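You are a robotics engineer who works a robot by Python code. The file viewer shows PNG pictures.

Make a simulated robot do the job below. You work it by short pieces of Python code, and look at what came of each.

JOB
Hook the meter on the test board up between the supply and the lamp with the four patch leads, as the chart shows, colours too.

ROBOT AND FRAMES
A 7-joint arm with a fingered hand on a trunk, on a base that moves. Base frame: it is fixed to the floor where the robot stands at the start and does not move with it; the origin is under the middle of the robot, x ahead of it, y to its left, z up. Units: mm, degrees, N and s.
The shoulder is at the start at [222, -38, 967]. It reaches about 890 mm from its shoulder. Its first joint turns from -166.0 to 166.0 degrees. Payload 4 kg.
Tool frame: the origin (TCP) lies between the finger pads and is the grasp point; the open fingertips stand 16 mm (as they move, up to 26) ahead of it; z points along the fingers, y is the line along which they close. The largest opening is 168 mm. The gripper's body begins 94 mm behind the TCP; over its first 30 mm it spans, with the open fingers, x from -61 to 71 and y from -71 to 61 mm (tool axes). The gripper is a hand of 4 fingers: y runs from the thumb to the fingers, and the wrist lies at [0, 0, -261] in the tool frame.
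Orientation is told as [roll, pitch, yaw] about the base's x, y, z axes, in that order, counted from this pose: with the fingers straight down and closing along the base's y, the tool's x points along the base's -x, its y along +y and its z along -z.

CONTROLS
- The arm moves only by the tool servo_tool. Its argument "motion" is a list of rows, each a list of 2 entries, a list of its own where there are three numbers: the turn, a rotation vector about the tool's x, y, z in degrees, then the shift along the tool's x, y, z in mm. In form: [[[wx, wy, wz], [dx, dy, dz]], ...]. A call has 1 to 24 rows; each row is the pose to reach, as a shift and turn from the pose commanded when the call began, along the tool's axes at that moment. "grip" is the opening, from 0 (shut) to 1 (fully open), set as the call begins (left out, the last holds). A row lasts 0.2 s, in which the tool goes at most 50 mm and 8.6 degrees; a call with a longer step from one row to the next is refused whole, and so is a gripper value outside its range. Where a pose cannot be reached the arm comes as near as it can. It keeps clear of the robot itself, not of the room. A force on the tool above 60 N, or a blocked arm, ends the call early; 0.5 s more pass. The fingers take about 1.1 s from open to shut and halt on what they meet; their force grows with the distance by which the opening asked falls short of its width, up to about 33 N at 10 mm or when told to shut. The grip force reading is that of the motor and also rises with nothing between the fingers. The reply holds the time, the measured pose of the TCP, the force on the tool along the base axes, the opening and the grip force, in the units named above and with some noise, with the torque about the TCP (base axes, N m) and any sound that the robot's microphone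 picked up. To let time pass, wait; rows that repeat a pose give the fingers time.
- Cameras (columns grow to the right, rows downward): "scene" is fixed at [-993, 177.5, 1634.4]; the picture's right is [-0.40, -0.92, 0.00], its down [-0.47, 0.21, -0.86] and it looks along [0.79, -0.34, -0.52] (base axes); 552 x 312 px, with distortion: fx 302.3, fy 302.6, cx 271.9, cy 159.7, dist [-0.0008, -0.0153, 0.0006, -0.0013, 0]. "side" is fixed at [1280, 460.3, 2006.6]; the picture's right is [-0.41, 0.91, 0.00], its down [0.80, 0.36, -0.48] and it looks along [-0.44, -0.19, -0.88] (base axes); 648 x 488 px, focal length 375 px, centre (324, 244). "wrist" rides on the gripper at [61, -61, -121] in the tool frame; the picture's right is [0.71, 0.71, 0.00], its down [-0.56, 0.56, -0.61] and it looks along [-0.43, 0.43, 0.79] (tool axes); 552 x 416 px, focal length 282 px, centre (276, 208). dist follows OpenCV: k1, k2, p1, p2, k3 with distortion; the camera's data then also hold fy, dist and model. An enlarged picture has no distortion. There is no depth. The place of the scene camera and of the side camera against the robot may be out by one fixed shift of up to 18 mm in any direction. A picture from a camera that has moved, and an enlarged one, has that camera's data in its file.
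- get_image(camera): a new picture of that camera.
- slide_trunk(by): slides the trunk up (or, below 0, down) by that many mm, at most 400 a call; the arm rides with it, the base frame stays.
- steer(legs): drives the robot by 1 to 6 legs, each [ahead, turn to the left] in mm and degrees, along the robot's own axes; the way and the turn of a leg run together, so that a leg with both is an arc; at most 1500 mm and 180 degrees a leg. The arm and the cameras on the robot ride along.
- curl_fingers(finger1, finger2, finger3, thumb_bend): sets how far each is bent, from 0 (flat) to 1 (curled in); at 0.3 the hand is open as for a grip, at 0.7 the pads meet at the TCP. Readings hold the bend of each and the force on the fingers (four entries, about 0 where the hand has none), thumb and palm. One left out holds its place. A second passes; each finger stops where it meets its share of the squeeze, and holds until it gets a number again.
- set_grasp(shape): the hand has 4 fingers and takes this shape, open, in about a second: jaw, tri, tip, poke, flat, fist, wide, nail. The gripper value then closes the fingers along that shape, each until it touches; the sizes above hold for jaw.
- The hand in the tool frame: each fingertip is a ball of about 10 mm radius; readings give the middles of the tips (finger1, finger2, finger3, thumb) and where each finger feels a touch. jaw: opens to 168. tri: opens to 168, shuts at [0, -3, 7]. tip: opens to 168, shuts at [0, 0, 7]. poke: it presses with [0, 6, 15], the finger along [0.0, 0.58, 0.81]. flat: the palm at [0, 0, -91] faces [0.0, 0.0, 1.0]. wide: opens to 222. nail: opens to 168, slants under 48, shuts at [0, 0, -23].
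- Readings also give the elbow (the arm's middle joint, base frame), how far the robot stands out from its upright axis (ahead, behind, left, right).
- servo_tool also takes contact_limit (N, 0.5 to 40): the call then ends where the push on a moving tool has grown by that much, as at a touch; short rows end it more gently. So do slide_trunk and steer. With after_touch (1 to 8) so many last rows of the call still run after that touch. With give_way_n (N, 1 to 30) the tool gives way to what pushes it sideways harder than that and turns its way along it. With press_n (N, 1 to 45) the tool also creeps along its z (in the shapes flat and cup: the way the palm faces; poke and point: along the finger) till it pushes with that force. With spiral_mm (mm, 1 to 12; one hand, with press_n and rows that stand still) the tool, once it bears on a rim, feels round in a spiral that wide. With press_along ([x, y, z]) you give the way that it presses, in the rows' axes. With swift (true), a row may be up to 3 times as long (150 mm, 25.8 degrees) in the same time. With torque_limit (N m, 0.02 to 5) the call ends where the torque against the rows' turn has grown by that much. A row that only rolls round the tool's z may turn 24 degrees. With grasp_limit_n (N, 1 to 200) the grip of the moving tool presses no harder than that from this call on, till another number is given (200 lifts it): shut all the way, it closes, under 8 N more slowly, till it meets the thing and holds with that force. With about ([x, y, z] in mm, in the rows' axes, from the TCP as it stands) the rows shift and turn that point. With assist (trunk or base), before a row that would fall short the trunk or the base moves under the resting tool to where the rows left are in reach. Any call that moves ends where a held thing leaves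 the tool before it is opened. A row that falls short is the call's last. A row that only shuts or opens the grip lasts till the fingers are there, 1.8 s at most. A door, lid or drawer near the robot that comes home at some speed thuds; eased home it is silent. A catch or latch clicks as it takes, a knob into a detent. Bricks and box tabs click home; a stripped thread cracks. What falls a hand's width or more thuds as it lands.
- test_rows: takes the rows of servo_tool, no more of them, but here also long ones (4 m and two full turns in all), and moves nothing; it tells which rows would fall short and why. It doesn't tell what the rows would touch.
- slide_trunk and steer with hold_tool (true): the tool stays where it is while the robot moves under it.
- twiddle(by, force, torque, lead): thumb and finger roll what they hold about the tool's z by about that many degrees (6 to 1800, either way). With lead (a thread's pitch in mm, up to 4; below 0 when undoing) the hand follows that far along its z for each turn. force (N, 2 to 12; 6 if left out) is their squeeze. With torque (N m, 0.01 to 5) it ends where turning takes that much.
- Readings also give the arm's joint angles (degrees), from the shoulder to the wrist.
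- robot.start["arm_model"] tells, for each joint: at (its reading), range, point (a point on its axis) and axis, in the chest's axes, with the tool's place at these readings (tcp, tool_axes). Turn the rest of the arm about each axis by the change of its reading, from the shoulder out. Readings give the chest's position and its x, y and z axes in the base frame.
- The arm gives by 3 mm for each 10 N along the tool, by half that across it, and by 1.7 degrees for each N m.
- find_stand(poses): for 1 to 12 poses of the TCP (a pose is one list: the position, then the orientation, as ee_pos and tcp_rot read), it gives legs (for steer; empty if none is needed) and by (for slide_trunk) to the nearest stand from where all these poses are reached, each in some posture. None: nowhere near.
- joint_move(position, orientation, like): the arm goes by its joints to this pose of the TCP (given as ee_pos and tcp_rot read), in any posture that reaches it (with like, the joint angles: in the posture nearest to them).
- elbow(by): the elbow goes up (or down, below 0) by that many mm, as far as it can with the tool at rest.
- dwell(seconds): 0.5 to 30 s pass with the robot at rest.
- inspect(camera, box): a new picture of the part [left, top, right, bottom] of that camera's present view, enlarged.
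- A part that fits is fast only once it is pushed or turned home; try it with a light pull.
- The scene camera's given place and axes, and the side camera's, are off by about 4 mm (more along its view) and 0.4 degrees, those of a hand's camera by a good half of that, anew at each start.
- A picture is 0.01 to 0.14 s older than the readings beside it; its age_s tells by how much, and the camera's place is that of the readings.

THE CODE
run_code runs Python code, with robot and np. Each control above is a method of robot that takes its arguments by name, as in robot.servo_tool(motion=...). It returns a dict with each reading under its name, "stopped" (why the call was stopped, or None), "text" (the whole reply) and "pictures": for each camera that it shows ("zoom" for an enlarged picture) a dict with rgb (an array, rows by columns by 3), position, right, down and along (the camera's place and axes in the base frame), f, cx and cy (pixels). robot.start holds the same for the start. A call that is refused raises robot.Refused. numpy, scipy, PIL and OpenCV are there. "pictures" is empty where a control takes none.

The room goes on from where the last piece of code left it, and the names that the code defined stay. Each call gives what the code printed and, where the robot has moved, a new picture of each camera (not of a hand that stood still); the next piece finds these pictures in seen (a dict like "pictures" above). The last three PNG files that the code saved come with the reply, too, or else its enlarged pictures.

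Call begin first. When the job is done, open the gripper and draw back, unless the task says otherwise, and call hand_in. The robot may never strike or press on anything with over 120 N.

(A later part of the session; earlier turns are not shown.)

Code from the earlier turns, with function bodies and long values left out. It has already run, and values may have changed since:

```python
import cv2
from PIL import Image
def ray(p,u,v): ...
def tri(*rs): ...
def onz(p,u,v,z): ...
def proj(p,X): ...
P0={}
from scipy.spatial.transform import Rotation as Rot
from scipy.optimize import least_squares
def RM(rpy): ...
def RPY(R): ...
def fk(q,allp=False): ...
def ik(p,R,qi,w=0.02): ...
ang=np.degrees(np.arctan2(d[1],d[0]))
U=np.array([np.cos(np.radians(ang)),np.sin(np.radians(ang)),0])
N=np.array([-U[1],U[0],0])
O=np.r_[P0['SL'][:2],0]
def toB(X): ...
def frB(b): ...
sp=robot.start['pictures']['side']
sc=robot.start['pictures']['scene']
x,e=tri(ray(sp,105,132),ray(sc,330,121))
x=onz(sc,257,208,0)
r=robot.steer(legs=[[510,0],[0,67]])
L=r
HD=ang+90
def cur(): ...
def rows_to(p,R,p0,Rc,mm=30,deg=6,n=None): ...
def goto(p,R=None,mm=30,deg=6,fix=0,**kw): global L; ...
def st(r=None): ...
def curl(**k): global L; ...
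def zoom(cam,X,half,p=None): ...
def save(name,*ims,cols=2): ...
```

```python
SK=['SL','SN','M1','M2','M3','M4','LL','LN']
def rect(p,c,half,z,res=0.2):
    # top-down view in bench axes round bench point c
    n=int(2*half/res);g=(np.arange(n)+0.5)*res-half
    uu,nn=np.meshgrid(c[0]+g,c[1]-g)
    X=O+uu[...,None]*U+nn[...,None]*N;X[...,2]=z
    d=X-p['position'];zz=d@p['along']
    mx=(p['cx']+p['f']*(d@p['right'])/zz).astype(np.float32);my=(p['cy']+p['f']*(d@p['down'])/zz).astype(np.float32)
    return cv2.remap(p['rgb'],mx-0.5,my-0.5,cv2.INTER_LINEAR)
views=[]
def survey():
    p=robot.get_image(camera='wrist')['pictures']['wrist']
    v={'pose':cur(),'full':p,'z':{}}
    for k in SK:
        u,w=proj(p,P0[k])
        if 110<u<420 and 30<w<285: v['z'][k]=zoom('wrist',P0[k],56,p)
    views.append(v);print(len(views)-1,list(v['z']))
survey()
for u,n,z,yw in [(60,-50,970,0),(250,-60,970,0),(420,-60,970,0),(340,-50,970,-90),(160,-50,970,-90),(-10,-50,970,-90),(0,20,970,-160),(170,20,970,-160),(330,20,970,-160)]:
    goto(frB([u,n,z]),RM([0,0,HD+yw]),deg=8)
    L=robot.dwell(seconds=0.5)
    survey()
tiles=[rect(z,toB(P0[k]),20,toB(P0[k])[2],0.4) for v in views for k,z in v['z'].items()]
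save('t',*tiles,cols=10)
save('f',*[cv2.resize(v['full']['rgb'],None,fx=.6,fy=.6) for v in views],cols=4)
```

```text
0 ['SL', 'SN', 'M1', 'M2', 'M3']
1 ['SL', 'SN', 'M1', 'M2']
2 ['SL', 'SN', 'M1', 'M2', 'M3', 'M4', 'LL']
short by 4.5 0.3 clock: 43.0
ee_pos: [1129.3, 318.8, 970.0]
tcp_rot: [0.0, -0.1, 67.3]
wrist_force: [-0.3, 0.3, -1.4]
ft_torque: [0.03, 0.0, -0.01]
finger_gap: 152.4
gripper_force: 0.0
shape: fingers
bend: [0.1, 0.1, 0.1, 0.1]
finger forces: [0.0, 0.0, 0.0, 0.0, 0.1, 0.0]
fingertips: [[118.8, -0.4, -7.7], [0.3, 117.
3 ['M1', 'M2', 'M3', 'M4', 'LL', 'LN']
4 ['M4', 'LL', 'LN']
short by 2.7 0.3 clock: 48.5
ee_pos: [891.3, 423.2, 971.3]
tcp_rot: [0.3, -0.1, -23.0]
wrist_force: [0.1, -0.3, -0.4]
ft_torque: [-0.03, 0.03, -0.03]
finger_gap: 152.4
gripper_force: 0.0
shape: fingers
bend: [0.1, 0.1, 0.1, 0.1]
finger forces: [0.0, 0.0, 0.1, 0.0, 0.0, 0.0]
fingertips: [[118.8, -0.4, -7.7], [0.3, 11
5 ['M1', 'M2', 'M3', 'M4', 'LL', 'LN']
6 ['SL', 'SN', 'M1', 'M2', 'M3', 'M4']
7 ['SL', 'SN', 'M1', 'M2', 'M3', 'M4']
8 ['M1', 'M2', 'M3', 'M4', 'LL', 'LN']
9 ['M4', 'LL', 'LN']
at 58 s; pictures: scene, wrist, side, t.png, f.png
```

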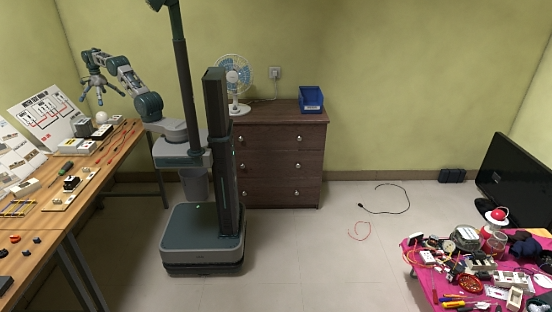

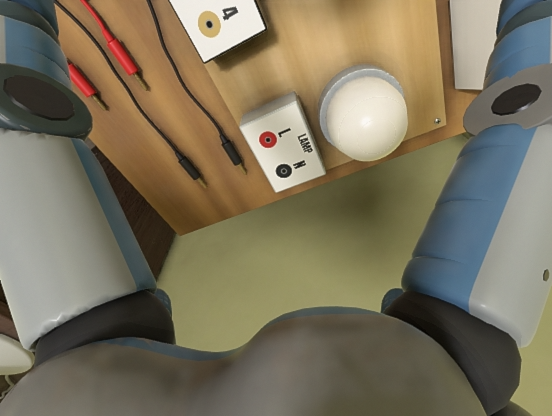

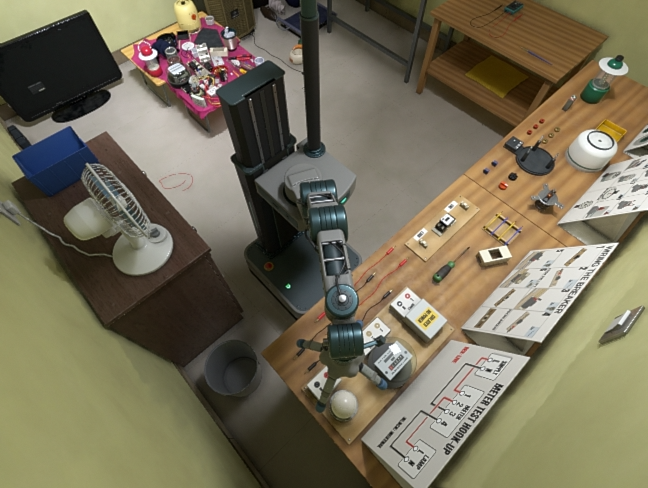

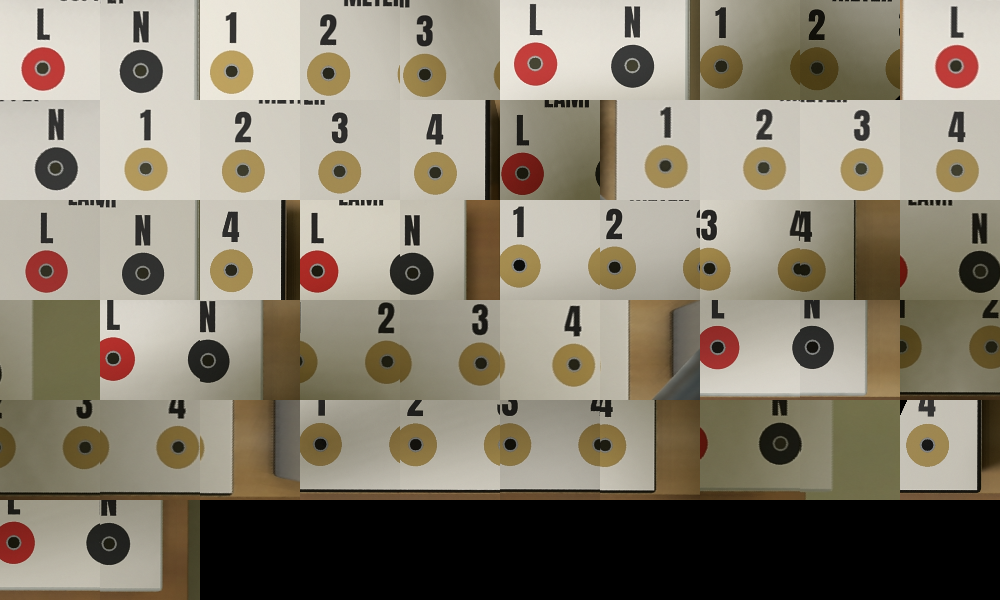

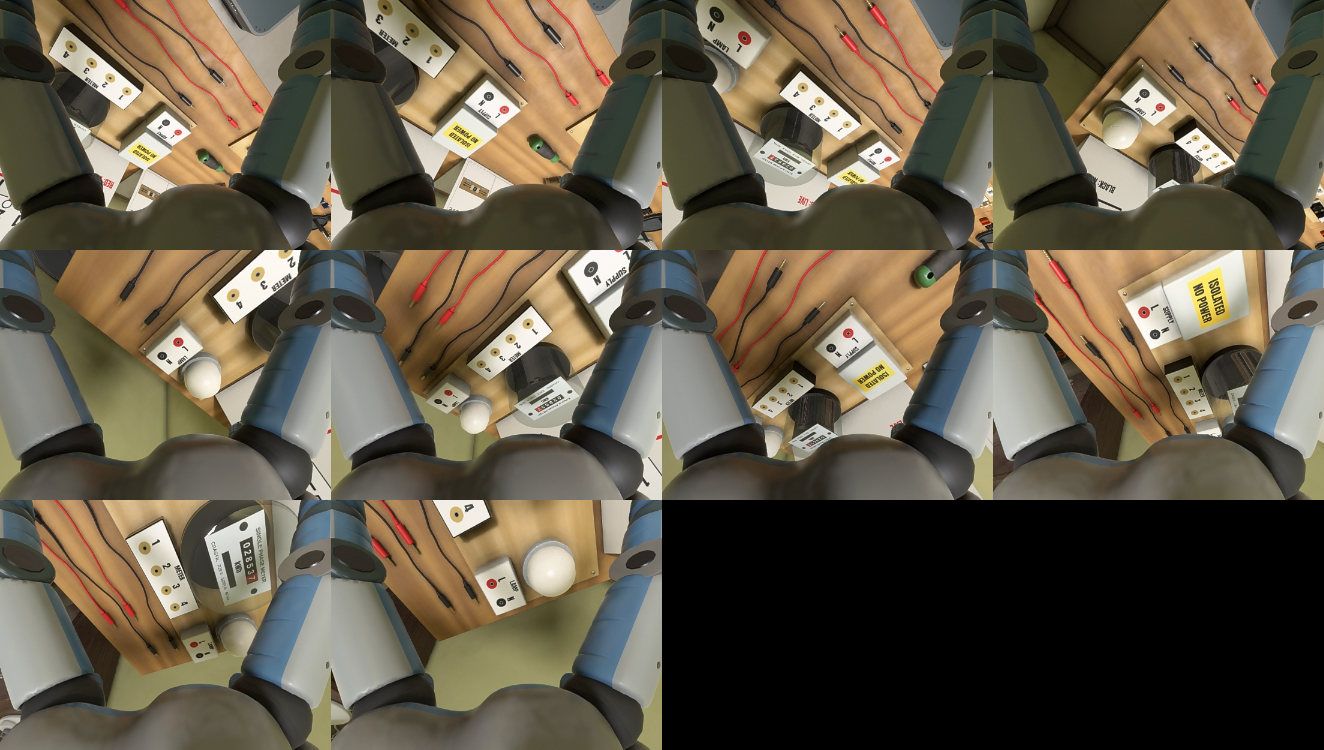

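```python
from scipy import ndimage as ndi
def ring(p,c,z,half=20,res=0.15):
    im=rect(p,c,half,z,res).astype(float)
    g=im[...,2]  # blue is low for red, gold and black
    g=cv2.GaussianBlur(g,(0,0),1)
    bg=cv2.GaussianBlur(cv2.morphologyEx(g,cv2.MORPH_CLOSE,np.ones((151,151))),(0,0),20)
    m=g<0.68*bg
    m=ndi.binary_fill_holes(m);lab,n=ndi.label(m);best=None
    for i in range(1,n+1):
        mm=lab==i;A=mm.sum()*res*res
        if 150<A<340:
            cy,cx=ndi.center_of_mass(mm);cnt=max(cv2.findContours(mm.astype(np.uint8),cv2.RETR_EXTERNAL,cv2.CHAIN_APPROX_NONE)[0],key=len)[:,0]
            rr=np.hypot(cnt[:,0]-cx,cnt[:,1]-cy)*res
            if rr.std()<0.3:
                b=np.array([c[0]+(cx+.5)*res-half,c[1]-((cy+.5)*res-half),z])
                if best is None or np.linalg.norm(b[:2]-c[:2])<np.linalg.norm(best[0][:2]-c[:2]): best=(b,rr.mean())
    return best
obs=[]
for i,v in enumerate(views):
    for k,z in v['z'].items():
        c=toB(P0[k])+[-12,-6,0]
        b=ring(z,c,825)
        if b: obs.append((i,k,z,proj(z,frB(b[0]))));print(i,k,b[0],round(b[1],2),end=' | ')
    print()
CP=np.array([61.,-61,-121])
def fixcam(p,he):
    # he: shift (cam axes, mm), rotvec (cam axes, deg)
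    Rc=np.array([p['right'],p['down'],p['along']]).T
    R2=Rc@Rot.from_rotvec(he[3:6],degrees=True).as_matrix()
    q=dict(p);q['position']=p['position']+Rc@he[:3];q['right'],q['down'],q['along']=R2.T
    return q
def res_(x):
    he=x[:6];out=[]
    for i,k,z,uv in obs:
        X=x[6+3*SK.index(k):][:3];q=fixcam(z,he)
        out+=list((proj(q,X)-uv)/z['f']*np.linalg.norm(X-q['position']))
    return np.r_[out,he[:3]*0.1,he[3:]*1.0]
x0=np.r_[np.zeros(6),np.concatenate([P0[k] for k in SK])]
s=least_squares(res_,x0,loss='soft_l1',f_scale=0.5)
print('he',np.round(s.x[:6],2).tolist(),'rms',np.sqrt(np.mean(s.fun[:-6]**2)))
cov=np.linalg.inv(s.jac.T@s.jac)*np.mean(s.fun[:-6]**2);print(np.round(np.sqrt(np.diag(cov))[:12],2).tolist())
HE=s.x[:6].copy();P={k:s.x[6+3*i:9+3*i].copy() for i,k in enumerate(SK)}
for k in SK: print(k,toB(P[k]),P[k]-P0[k])
```

```text
0 SL [ -8.5  -3.1 825. ] 8.88 | 0 SN [ 31.2  -3.1 825. ] 8.89 | 0 M1 [138.3  -3.4 825. ] 8.86 | 0 M2 [176.2  -3.5 825. ] 8.88 | 0 M3 [213.9  -3.5 825. ] 8.89 | 
1 SL [ -9.9  -2.1 825. ] 8.88 | 1 SN [ 29.7  -2.2 825. ] 8.88 | 1 M1 [136.7  -2.6 825. ] 8.87 | 1 M2 [174.5  -2.7 825. ] 8.93 | 
2 SL [ -7.5  -2.8 825. ] 8.87 | 2 SN [ 32.1  -2.9 825. ] 8.86 | 2 M1 [139.   -3.2 825. ] 8.84 | 2 M2 [176.8  -3.2 825. ] 8.85 | 2 M3 [214.4  -3.3 825. ] 8.86 | 2 M4 [252.3  -3.4 825. ] 8.87 | 2 LL [359.6  -3.6 825. ] 8.94 | 
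3 M1 [140.3  -2.2 825. ] 8.8 | 3 M2 [177.9  -2.3 825. ] 8.81 | 3 M3 [215.4  -2.4 825. ] 8.82 | 3 M4 [253.1  -2.5 825. ] 8.83 | 3 LL [360.   -2.8 825. ] 8.89 | 3 LN [399.7  -3.  825. ] 8.89 | 
4 M4 [252.2  -2.8 825. ] 8.85 | 4 LL [359.2  -3.1 825. ] 8.89 | 4 LN [398.9  -3.3 825. ] 8.88 | 
5 M1 [136.8  -2.2 825. ] 8.85 | 5 M2 [174.5  -2.4 825. ] 8.85 | 5 M3 [212.1  -2.6 825. ] 8.84 | 5 M4 [249.8  -2.7 825. ] 8.84 | 5 LL [356.5  -3.2 825. ] 8.88 | 5 LN [396.   -3.3 825. ] 8.86 | 
6 SL [-12.8  -0.1 825. ] 8.94 | 6 SN [ 27.   -0.3 825. ] 8.93 | 6 M1 [134.3  -0.7 825. ] 8.9 | 6 M2 [172.2  -0.8 825. ] 8.89 | 6 M3 [209.8  -0.9 825. ] 8.88 | 6 M4 [247.6  -1.1 825. ] 8.87 | 
7 SL [-10.8  -0.8 825. ] 8.94 | 7 SN [ 29.  -1. 825.] 8.94 | 7 M1 [136.3  -1.3 825. ] 8.97 | 7 M2 [174.2  -1.5 825. ] 8.92 | 7 M3 [211.8  -1.6 825. ] 8.9 | 7 M4 [249.6  -1.7 825. ] 8.87 | 
8 M1 [137.6  -0.3 825. ] 8.92 | 8 M2 [175.3  -0.4 825. ] 8.86 | 8 M3 [212.8  -0.5 825. ] 8.85 | 8 M4 [250.4  -0.6 825. ] 8.83 | 8 LL [357.1  -1.  825. ] 8.88 | 8 LN [396.6  -1.1 825. ] 8.85 | 
9 M4 [251.9  -0.6 825. ] 8.89 | 9 LL [359.2  -0.8 825. ] 8.92 | 9 LN [398.9  -0.9 825. ] 8.91 | 
he [-0.34, -0.15, -0.34, -0.04, -0.01, -0.07] rms 0.6081269095237961
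[0.81, 3.74, 4.75, 0.16, 0.14, 0.08, 0.37, 0.49, 6.14, 0.36, 0.51, 6.13]
SL [-10.5  -1.3 822.7] [-10.2   2.9 -10.8]
SN [ 29.6  -1.4 822.8] [-10.2   2.7 -12.2]
M1 [137.6  -1.4 822.8] [ -9.7   2.9 -13. ]
M2 [175.7  -1.5 822.8] [ -9.5   2.5 -13.8]
M3 [213.8  -1.6 822.9] [ -9.2   2.2 -14.6]
M4 [251.7  -1.7 822.8] [ -9.2   1.7 -14.8]
LL [360.2  -2.  822.2] [ -7.7   1.7 -17.2]
LN [399.9  -2.  822.5] [ -7.4   0.9 -17.5]
at 58 s; pictures: none, as the robot has not moved
```

```python
for i,v in enumerate(views):
    e=[toB(onz(fixcam(z,HE),*uv,P[k][2]))-toB(P[k]) for j,k,z,uv in obs if j==i]
    p0,Rc=v['pose'];f=v['full']
    print(i,np.round(np.mean(e,0),2).tolist(),np.round(np.std(e,0),2).tolist(),Rc.T@(f['position']-p0),np.round(Rc.T@f['along'],4).tolist())
goto(frB([300,-40,930]),RM([0,0,HD-140]));L=robot.dwell(seconds=.5)
p=robot.get_image(camera='wrist')['pictures']['wrist']
z1=zoom('wrist',frB([372,-57,786]),46,p)
z2=zoom('wrist',P['LL'],46,p)
save('t',z1,z2,rect(z1,[372,-57],36,786,0.18))
```

```text
0 [0.6, -0.3, 0.0] [0.06, 0.07, 0.0] [  62.9  -61.9 -120.9] [-0.4341, 0.4338, 0.7896]
1 [-0.3, 0.3, 0.0] [0.02, 0.15, 0.0] [  61.6  -60.3 -119.8] [-0.4353, 0.4346, 0.7885]
2 [0.24, -0.33, 0.0] [0.08, 0.18, 0.0] [  61.7  -62.1 -121.1] [-0.4342, 0.4348, 0.7889]
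3 [-0.53, 0.46, 0.0] [0.36, 0.14, 0.0] [  63.1  -59.8 -120.2] [-0.4367, 0.4337, 0.7882]
4 [0.4, -0.43, 0.0] [0.13, 0.11, 0.0] [  60.6  -63.6 -120.7] [-0.4359, 0.4344, 0.7883]
5 [-0.3, -0.27, 0.0] [0.1, 0.09, 0.0] [  61.3  -59.9 -120.4] [-0.4353, 0.4349, 0.7884]
6 [-1.12, 1.58, 0.0] [0.29, 0.1, 0.0] [  62.5  -60.5 -121.1] [-0.4352, 0.4345, 0.7885]
7 [0.37, -0.63, 0.0] [0.25, 0.11, 0.0] [  59.4  -61.7 -121.5] [-0.4351, 0.4346, 0.7885]
8 [-0.09, 0.17, 0.0] [0.17, 0.06, 0.0] [  60.5  -60.7 -119.1] [-0.4356, 0.4351, 0.788]
9 [0.01, 0.14, 0.0] [0.18, 0.03, 0.0] [  60.2  -60.8 -120. ] [-0.435, 0.4354, 0.7882]
at 60 s; pictures: scene, wrist, side, t.png
```

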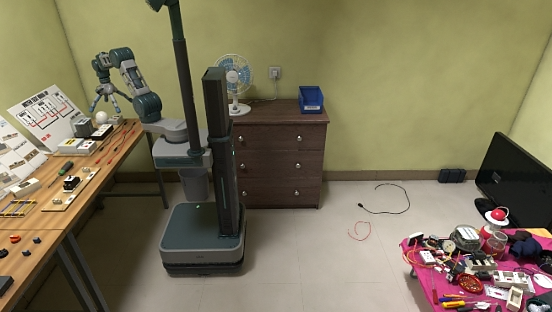

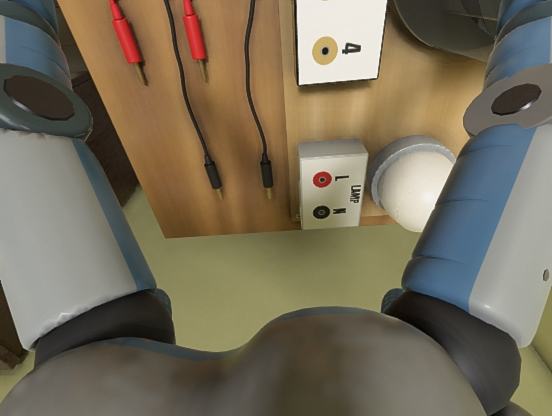

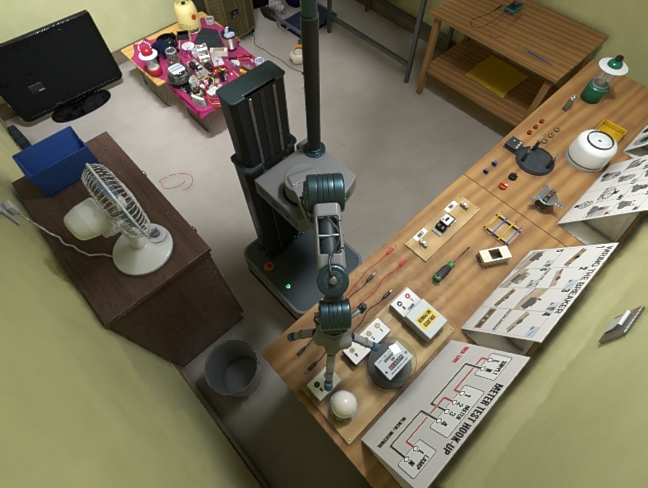

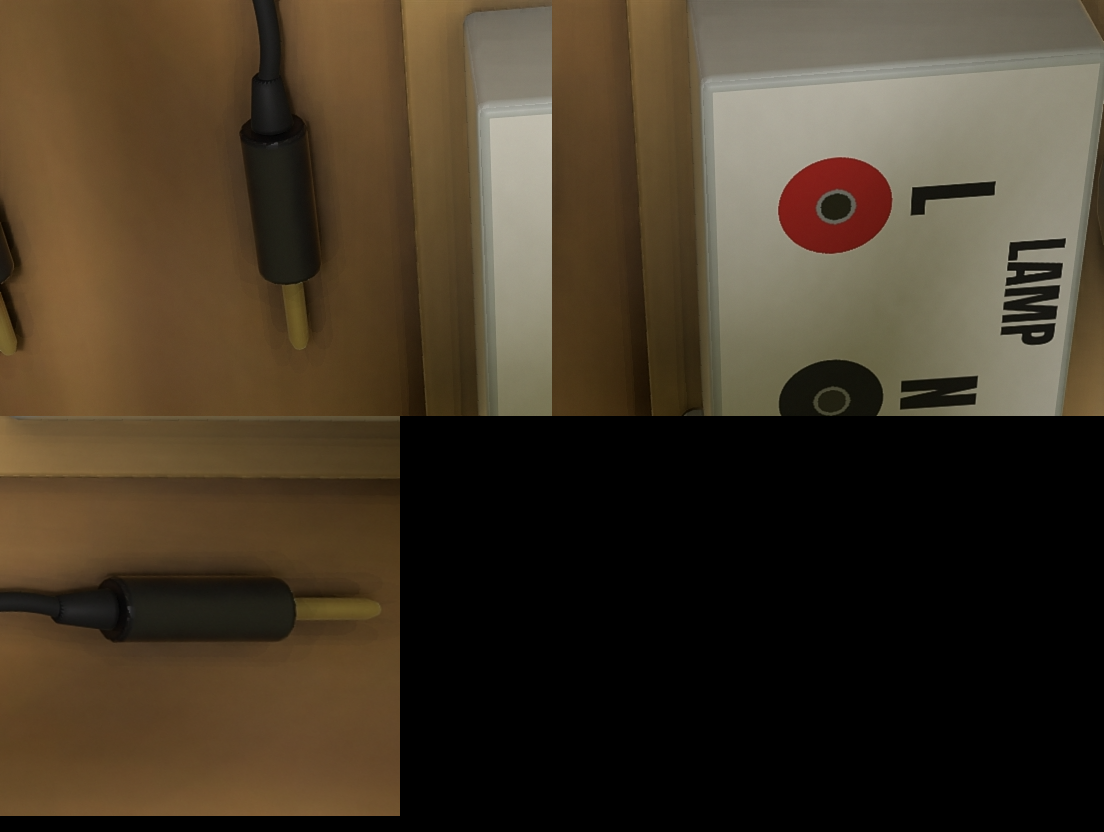

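```python
A=[];B=[];Cc=[]
for i in range(12):
    r=robot.dwell(seconds=0.5);A.append(r['ee_pos']+r['tcp_rot'])
    g=robot.get_image(camera='wrist');p=g['pictures']['wrist'];B.append(np.r_[p['position'],p['along']*1000])
    Rc=RM(r['tcp_rot']);Cc.append(np.r_[Rc.T@(p['position']-r['ee_pos']),Rc.T@p['along']*1000,Rc.T@p['right']*1000])
print(np.array(A));print(np.std(A,0).round(2).tolist());print(np.array(B));print(np.mean(Cc,0),np.std(Cc,0));print(g.keys())
for i in range(4):
    g=robot.get_image(camera='wrist');print(g['pictures']['wrist']['position'],g['text'])
```

```text
[[1023.9  380.1  929.1    0.3    0.1  -72.8]
 [1023.9  380.1  929.1    0.3    0.1  -72.8]
 [1023.9  380.1  929.1    0.3    0.1  -72.8]
 [1023.9  380.1  929.1    0.3    0.1  -72.8]
 [1023.9  380.1  929.1    0.3    0.1  -72.8]
 [1023.9  380.1  929.1    0.3    0.1  -72.8]
 [1023.9  380.1  929.1    0.3    0.1  -72.8]
 [1023.9  380.1  929.1    0.3    0.1  -72.8]
 [1023.9  380.1  929.1    0.3    0.1  -72.8]
 [1023.9  380.1  929.1    0.3    0.1  -72.8]
 [1023.9  380.1  929.1    0.3    0.1  -72.8]
 [1023.9  380.1  929.1    0.3    0.1  -72.8]]
[0.0, 0.0, 0.0, 0.0, 0.0, 0.0]
[[ 946.1  420.  1050.2  546.9 -284.3 -787.4]
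 [ 946.1  420.  1050.2  546.9 -284.3 -787.4]
 [ 946.1  420.  1050.2  546.9 -284.3 -787.4]
 [ 946.1  420.  1050.2  546.9 -284.3 -787.4]
 [ 946.1  420.  1050.2  546.9 -284.3 -787.4]
 [ 946.1  420.  1050.2  546.9 -284.3 -787.4]
 [ 946.1  420.  1050.2  546.9 -284.3 -787.4]
 [ 946.1  420.  1050.2  547.  -284.3 -787.4]
 [ 946.1  420.  1050.2  546.9 -284.3 -787.4]
 [ 946.1  420.  1050.2  547.  -284.3 -787.4]
 [ 946.1  420.  1050.2  546.9 -284.3 -787.4]
 [ 946.1  420.  1050.2  546.9 -284.3 -787.4]]
[  61.3  -61.9 -121.3 -434.7  434.3  788.9  705.4  708.8   -1.5] [0. 0. 0. 0. 0. 0. 0. 0. 0.]
dict_keys(['stopped', 'text', 'taken', 'pictures'])
[ 946.1  420.  1050.2] taken
[ 946.1  420.  1050.2] taken
[ 946.1  420.  1050.2] taken
[ 946.1  420.  1050.2] taken
at 66 s; pictures: scene, wrist, side
```

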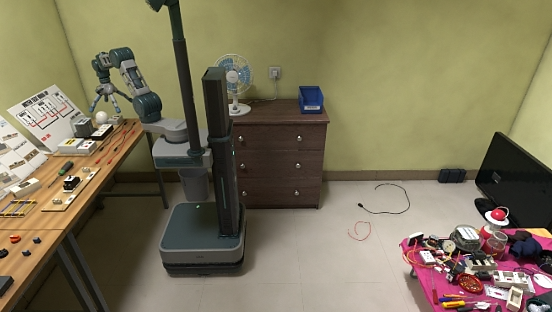

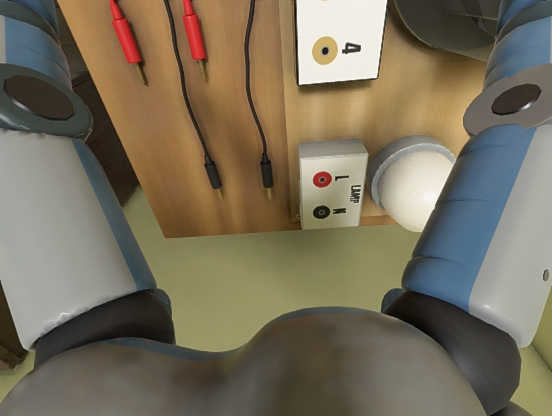

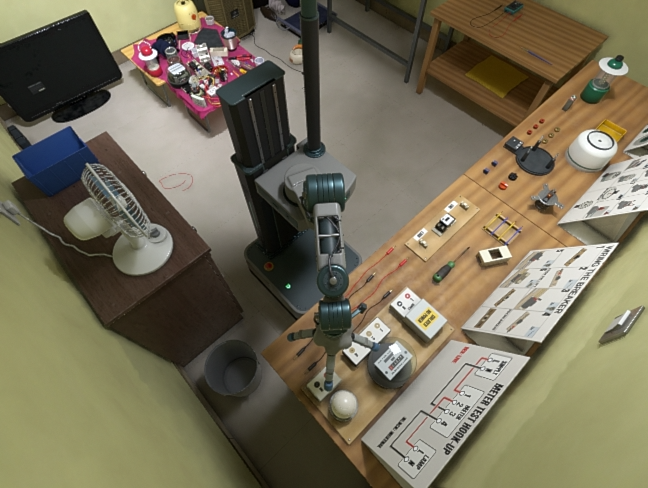

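```python
def rmap(p,u0,u1,n0,n1,z,res=0.5,grid=50):
    uu,nn=np.meshgrid(np.arange(u0,u1,res)+res/2,np.arange(n1,n0,-res)-res/2)
    X=O+uu[...,None]*U+nn[...,None]*N;X[...,2]=z
    d=X-p['position'];zz=d@p['along'];zz=np.where(zz<1,1e-3,zz)
    mx=(p['cx']+p['f']*(d@p['right'])/zz).astype(np.float32);my=(p['cy']+p['f']*(d@p['down'])/zz).astype(np.float32)
    im=cv2.remap(p['rgb'],mx-0.5,my-0.5,cv2.INTER_CUBIC)
    if grid:
        ov=im.copy()
        for u in np.arange(np.ceil(u0/grid)*grid,u1,grid):
            x=int(round((u-u0)/res));cv2.line(ov,(x,0),(x,im.shape[0]),(0,255,255),1);cv2.putText(im,str(int(u)),(x+2,12),0,0.4,(0,255,255),1);cv2.putText(ov,str(int(u)),(x+2,12),0,0.4,(0,255,255),1)
        for n in np.arange(np.ceil(n0/grid)*grid,n1,grid):
            y=int(round((n1-n)/res));cv2.line(ov,(0,y),(im.shape[1],y),(0,255,255),1);cv2.putText(im,str(int(n)),(2,y-2),0,0.4,(0,255,255),1);cv2.putText(ov,str(int(n)),(2,y-2),0,0.4,(0,255,255),1)
        im=cv2.addWeighted(im,0.7,ov,0.3,0)
    return im
save('t',*[rmap(views[i]['full'],200,470,-200,40,785,0.5) for i in (3,4,8,9)])
save('t2',*[rmap(views[i]['full'],-160,110,-200,40,785,0.5) for i in (0,1,6,7)])
```

```text
at 66 s; pictures: t.png, t2.png
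```

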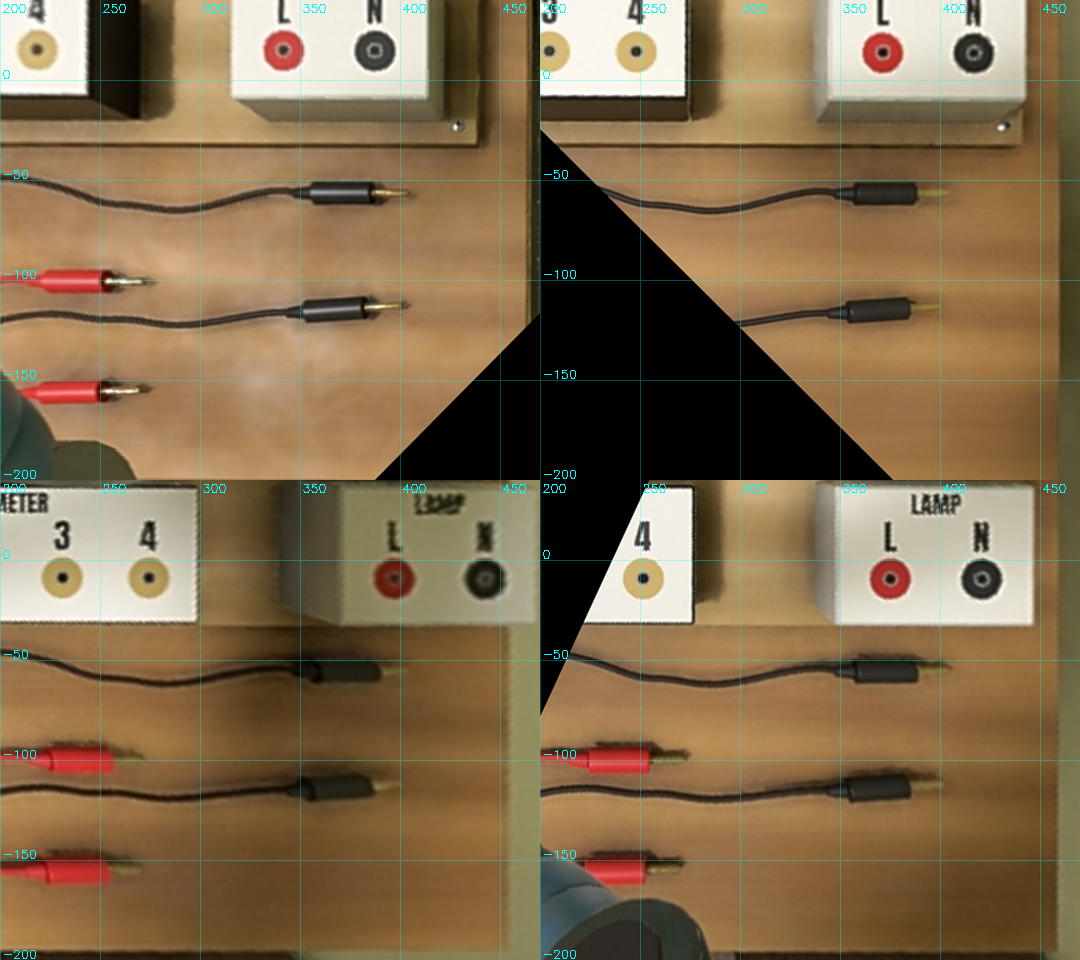

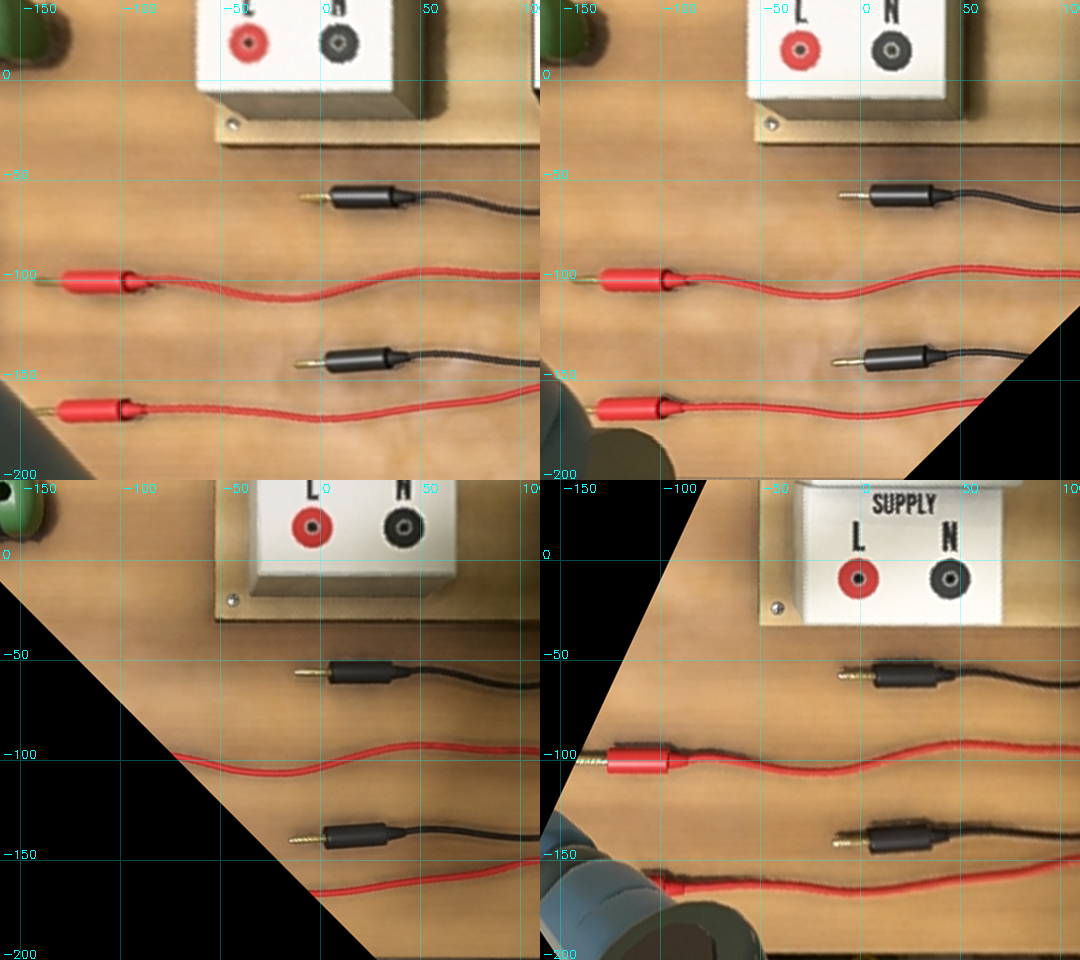

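```python
def setf(tries=5,tol=0.02,**k):
    idx={'finger1':0,'finger2':1,'finger3':2,'thumb_bend':3}
    for i in range(tries):
        curl(**k)
        if all(abs(L['bend'][idx[a]]-b)<=tol for a,b in k.items()): break
def tuckA():
    setf(finger2=0.35,thumb_bend=0.35,finger3=0.4);setf(finger1=1.0);setf(finger3=0.87);print(L['bend'],L['fingertips'])
def tuckB():
    setf(finger1=0.35,finger3=0.35,finger2=0.4);setf(thumb_bend=1.0);setf(finger2=0.87);print(L['bend'],L['fingertips'])
goto(frB([200,-60,990]),RM([0,0,HD-60]),deg=8)
tuckA()
def survey2():
    p=robot.get_image(camera='wrist')['pictures']['wrist']
    v={'pose':cur(),'full':p,'z':{}}
    for k in SK:
        u,w=proj(p,P[k])
        if 140<u<430 and 20<w<160:
            z=zoom('wrist',P[k],46,p);b=ring(z,toB(P[k]),toB(P[k])[2],half=18)
            if b: v['z'][k]=z;obs.append((len(views),k,z,proj(z,frB(b[0]))));print(k,b[0]-toB(P[k]),end=' | ')
    views.append(v);print(len(views)-1)
n0=len(views)
for u,n,z,pt,yw in [(175,-40,940,-30,-20),(175,-40,920,-55,0),(175,-10,890,-55,0),(30,-20,900,-55,0),(30,-30,930,-40,-50),(200,-30,930,-40,-60),(370,-30,920,-50,-40),(370,-20,900,-55,0)]:
    goto(frB([u,n,z]),RM([0,pt,HD+yw]),deg=8);L=robot.dwell(seconds=.5);st()
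    survey2()
save('f',*[cv2.resize(v['full']['rgb'],None,fx=.6,fy=.6) for v in views[n0:]],cols=4)
```

```text
[1.0, 0.35, 0.85, 0.35] [[-23.5, -0.1, -54.3], [0.2, 83.2, 6.8], [14.5, -0.6, -21.2], [-0.2, -83.4, 6.8]]
B [174.3 -40.2 941.8] rot [0.4, -29.8, 46.9] F [-0.14, -0.19, 0.05] q [25.5, -3.5, -11.9, 138.8, -1.2, 23.2, -90.9]
M1 [-1.8  0.3  0. ] | M2 [-1.9  0.2  0. ] | M3 [-2.1  0.2  0. ] | M4 [-1.9  0.2  0. ] | 10
B [176.7 -39.1 918.6] rot [-0.3, -55.0, 67.4] F [0.11, 0.27, -0.14] q [74.0, -59.8, 7.0, 145.2, -12.6, -25.9, -103.8]
M1 [-2.9  2.4  0. ] | M2 [-2.5  2.3  0. ] | M3 [-2.5  2.2  0. ] | 11
B [175.   -8.7 889.4] rot [-0.3, -55.0, 67.4] F [-0.23, 0.34, 0.31] q [73.8, -61.8, 17.1, 138.9, -11.0, -30.0, -102.5]
M1 [-1.9  2.6  0. ] | M2 [-1.4  2.6  0. ] | M3 [-1.1  2.7  0. ] | 12
short by 2.9 0.1 clock: 88.5
ee_pos: [783.2, 503.2, 902.7]
tcp_rot: [-0.1, -55.1, 67.1]
wrist_force: [-0.3, 0.2, 0.2]
ft_torque: [0.02, -0.03, 0.0]
finger_gap: 89.9
gripper_force: 0.1
shape: fingers
bend: [1.0, 0.35, 0.85, 0.35]
finger forces: [0.1, 0.0, 0.0, 0.1, 0.0, 0.1]
fingertips: [[-23.5, -0.1, -54.3], [0.2, 8
B [ 29.4 -20.8 902.4] rot [-0.1, -55.1, 67.2] F [-0.22, 0.35, 0.03] q [73.4, -104.1, 16.7, 136.7, 27.3, -21.7, -60.1]
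SL [-0.6  2.7  0. ] | SN [-0.4  2.4  0. ] | 13
B [ 29.2 -29.2 929.9] rot [0.2, -39.7, 16.5] F [0.11, -0.01, -0.03] q [57.8, -102.3, 26.5, 103.8, 54.5, 38.6, -34.3]
SL [0.  3.1 0. ] | SN [0.1 2.8 0. ] | M1 [0.3 1.9 0. ] | M2 [0.3 1.7 0. ] | M3 [-0.1  1.5  0. ] | 14
B [200.8 -30.7 930.7] rot [0.3, -40.4, 7.0] F [-0.1, 0.34, -0.18] q [69.5, -90.3, 23.0, 107.8, 48.0, 30.7, -41.1]
M2 [0.7 1.1 0. ] | M3 [0.5 0.9 0. ] | M4 [0.8 0.7 0. ] | LL [1.2 0.8 0. ] | LN [1.  0.3 0. ] | 15
B [368.8 -28.9 917.9] rot [0.0, -49.8, 26.9] F [-0.24, -0.39, -0.32] q [88.5, -76.6, 23.7, 114.3, 21.7, -3.7, -69.0]
LN [0.3 2.  0. ] | 16
B [371.5 -21.4 900.3] rot [-0.2, -55.0, 67.2] F [-0.18, -0.04, 0.03] q [103.6, -62.6, 38.1, 99.3, -32.3, -4.0, -118.8]
LL [-3.1  1.9  0. ] | LN [-2.2  1.3  0. ] | 17
at 98 s; pictures: scene, wrist, side, f.png
```

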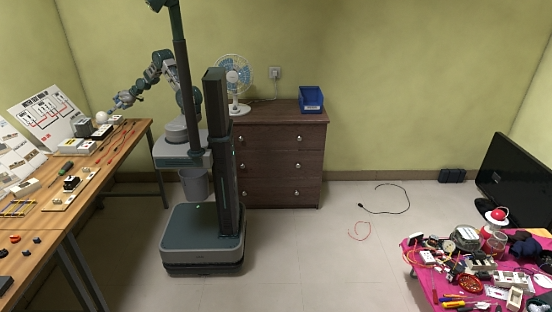

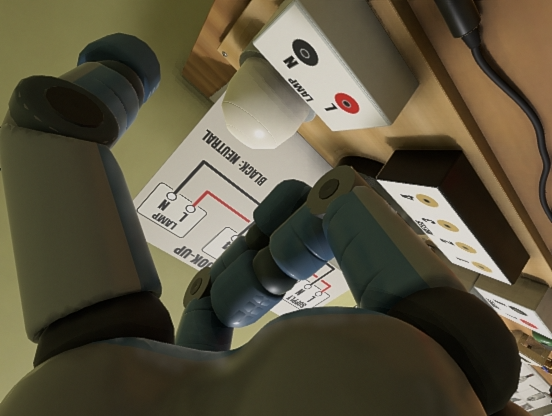

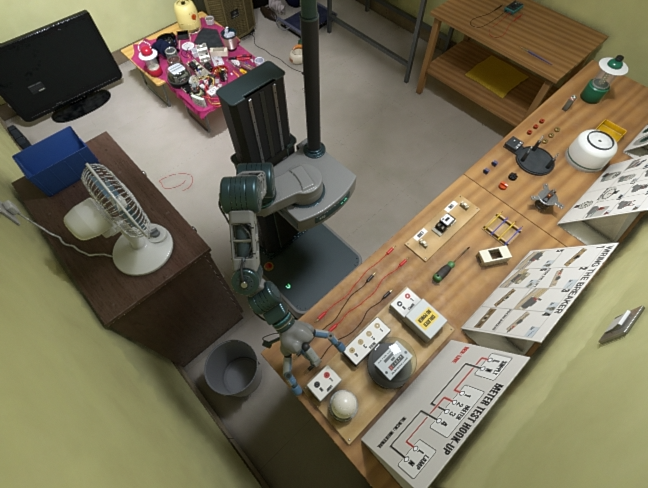

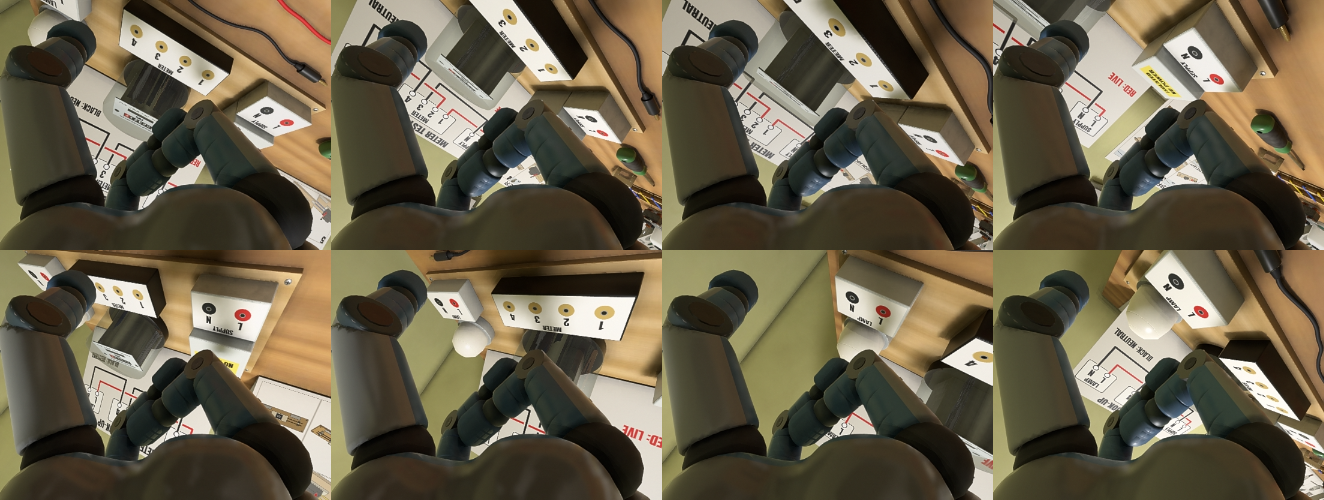

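```python
s=least_squares(res_,np.r_[HE,np.concatenate([P[k] for k in SK])],loss='soft_l1',f_scale=0.5)
print('he',np.round(s.x[:6],2).tolist(),'rms',np.sqrt(np.mean(s.fun[:-6]**2)))
cov=np.linalg.inv(s.jac.T@s.jac)*np.mean(s.fun[:-6]**2);print(np.round(np.sqrt(np.diag(cov))[:12],2).tolist())
HE=s.x[:6].copy();P={k:s.x[6+3*i:9+3*i].copy() for i,k in enumerate(SK)}
for k in SK: print(k,toB(P[k]))
def wpic(): return fixcam(robot.get_image(camera='wrist')['pictures']['wrist'],HE)
def wzoom(X,half=46):
    p=wpic();return fixcam(zoom('wrist',X,half,p),HE)
goto(frB([250,-90,950]),RM([0,-30,HD-30]),deg=8);st()
goto(frB([50,-120,950]),RM([0,10,HD-70]),deg=8);st()
goto(frB([-90,-163,870]),RM([0,35,HD-90]),deg=8);st()
setf(finger2=0.62,thumb_bend=0.62)
print(L['fingertips'])
p=wpic()
save('t',rmap(p,-200,0,-220,-60,785,0.3,20))
```

```text
he [-1.16, 0.22, -1.83, -0.16, 0.12, -0.04] rms 0.6498328047016111
[0.74, 0.75, 0.4, 0.11, 0.12, 0.08, 0.32, 0.47, 0.76, 0.34, 0.48, 0.75]
SL [-10.5  -1.1 824.7]
SN [ 29.6  -1.2 824.7]
M1 [137.3  -1.5 824.8]
M2 [175.5  -1.5 824.7]
M3 [213.5  -1.6 824.7]
M4 [251.6  -1.8 824.6]
LL [360.   -2.2 824.3]
LN [399.7  -2.2 824.4]
B [249.6 -90.1 951.6] rot [0.4, -30.0, 36.7] F [-1.5, -1.3, 0.3] q [86.6, -81.9, 5.2, 118.0, 14.1, 28.5, -73.9]
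B [  50.3 -119.1  948.7] rot [-0.4, 9.7, -2.8] F [-0.2, -0.4, 0.1] q [73.7, -75.6, 16.6, 97.9, -23.9, 67.1, 4.0]
B [ -90.6 -162.7  870.3] rot [-0.3, 35.3, -23.2] F [-0.1, 0.2, -0.8] q [74.9, -79.8, 23.1, 119.8, -40.2, 26.8, 27.5]
[[-23.5, -0.1, -54.3], [-0.3, 26.5, 7.1], [14.5, -0.6, -21.2], [-0.2, -25.9, 6.8]]
at 106 s; pictures: scene, wrist, side, t.png
```

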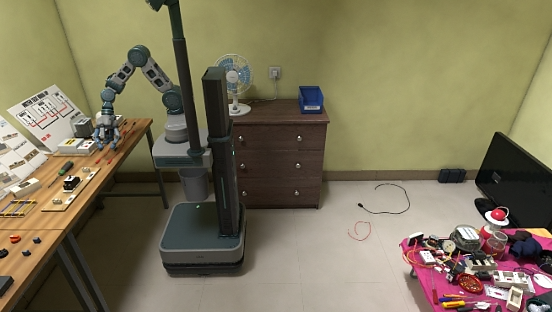

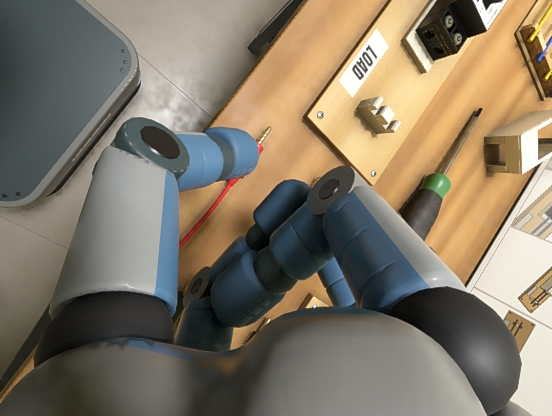

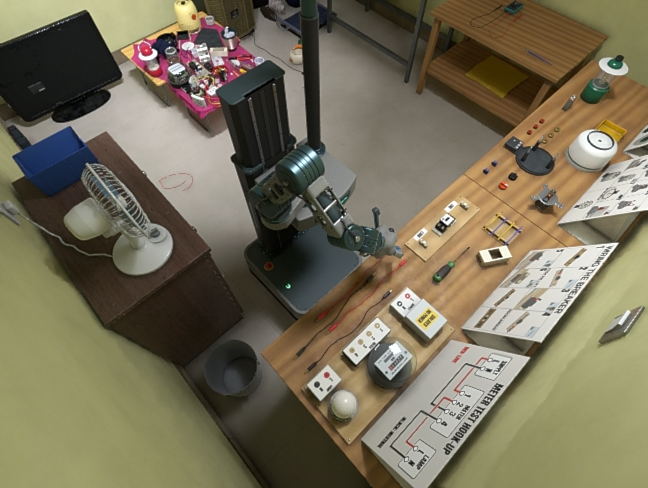

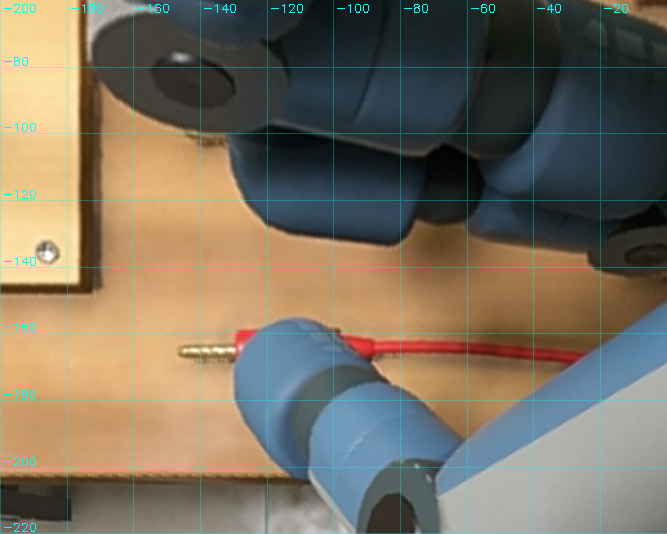

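```python
ZT=781.
def pin_at(X,R): return np.array(X)-R@np.array([0,0,7.])
def pinch(): p,R=cur();return p+R@np.array([0,0,7.])
for i in (0,1): print(toB(onz(fixcam(views[i]['full'],HE),*proj(views[i]['full'],frB([-115,-165 if i==0 else -164.5,785])),787)))
print(toB(onz(p,*proj(p,frB([-146,-165.5,785])),787)))
RP=RM([0,35,HD-90])
setf(finger2=0.64,thumb_bend=0.64,tol=0.01)
goto(pin_at(frB([-112,-164.5,ZT+30]),RP),RP,fix=1);st()
z1=wzoom(frB([-120,-164.5,787]),70)
save('t',z1,rmap(z1,-160,-80,-195,-135,787,0.15,10))
print(L['fingertips'])
```

```text
[-114.9 -165.   787. ]
[-114.4 -164.5  787. ]
[-145.3 -166.1  787. ]
B [-107.5 -164.5  815.2] rot [0.0, 34.9, -23.0] F [0.0, 0.0, 0.4] q [71.0, -79.3, 29.3, 122.5, -36.5, 18.1, 23.7]
[[-23.5, -0.1, -54.3], [-0.2, 22.0, 6.7], [14.5, -0.6, -21.2], [-0.6, -21.4, 7.6]]
at 108 s; pictures: scene, wrist, side, t.png
```

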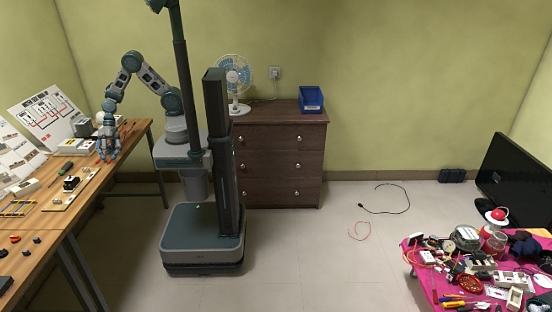

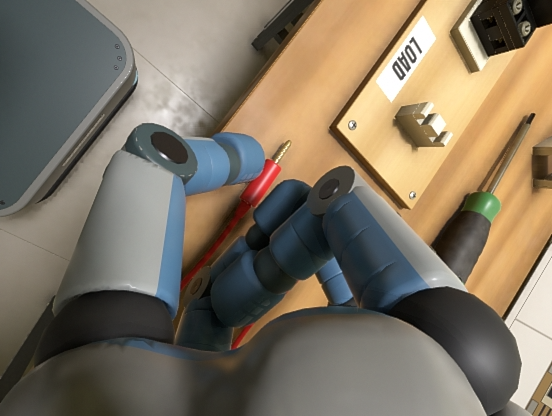

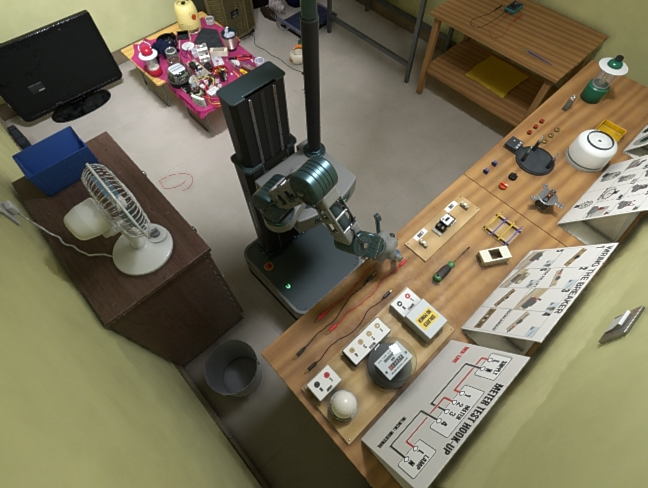

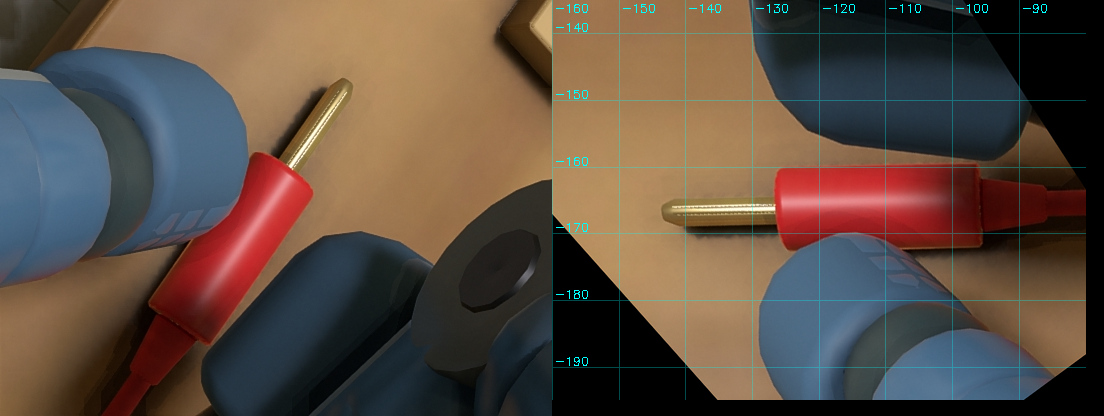

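```python
def rel(dw,n=1,rv=(0,0,0),**kw):
    # shift in world axes from the commanded pose
    global L
    Rc=cur()[1];d=Rc.T@np.array(dw,float);w=Rc.T@np.array(rv,float)
    L=robot.servo_tool(motion=[[list(map(float,w*k/n)),list(map(float,d*k/n))] for k in range(1,n+1)],**kw)
    if L['stopped']: print('STOP',L['stopped'])
    return L
def B(u=0,n=0,z=0): return u*U+n*N+np.array([0,0,z])
print(toB(pinch()))
rel(B(1.2,-1.2,-10),2)
rel(B(0,0,-16),16,contact_limit=2.5)
print(toB(pinch()));print(L['text'])
z1=wzoom(frB([-120,-164.5,787]),70)
save('t',z1,rmap(z1,-160,-80,-195,-135,787,0.15,10))
```

```text
[-111.5 -164.5  809.5]
STOP stopped in row 11: the force on the tool changed by as much as was asked; the commanded pose now lies on the row's line, as far along as the tool got
[-112.1 -163.8  792.2]
clock: 111.8
ee_pos: [600.7, 425.5, 797.9]
tcp_rot: [0.0, 34.9, -23.0]
wrist_force: [-0.2, -0.4, 1.7]
ft_torque: [-0.01, -0.03, 0.01]
finger_gap: 52.9
gripper_force: 0.6
shape: fingers
bend: [1.0, 0.64, 0.85, 0.64]
finger forces: [0.0, 0.3, 0.0, 0.1, 0.5, 0.0]
fingertips: [[-23.5, -0.1, -54.3], [-0.2, 22.0, 6.7], [14.5, -0.6, -21.2], [-0.6, -21.4, 7.6]]
touch: [-, -, -, [-5.5, -22.4, 18.7]]
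joint angles: [70.7, -79.1, 32.4, 122.7, -35.9, 15.5, 21.7]
elbow: [746.7, 210.7, 1240.4]
joints allow a turn about the tool's z of: [160.0, -200.0]
trunk travel left (down, up): [-525.0, 65.0]
robot x, y, heading: [515.9, 0.5, 67.5]
stands out: [496.0, 261.0, 267.0, 267.0]
chest position: [514.7, 0.1, 1041.2]
chest axes: [[0.3829, 0.9238, 0.0], [-0.9238, 0.3829, 0.0], [0.0, 0.0, 1.0]]
stopped in row 11: the force on the tool changed by as much as was asked; the commanded pose now lies on the row's line, as far along as the tool got
at 112 s; pictures: scene, wrist, side, t.png
```

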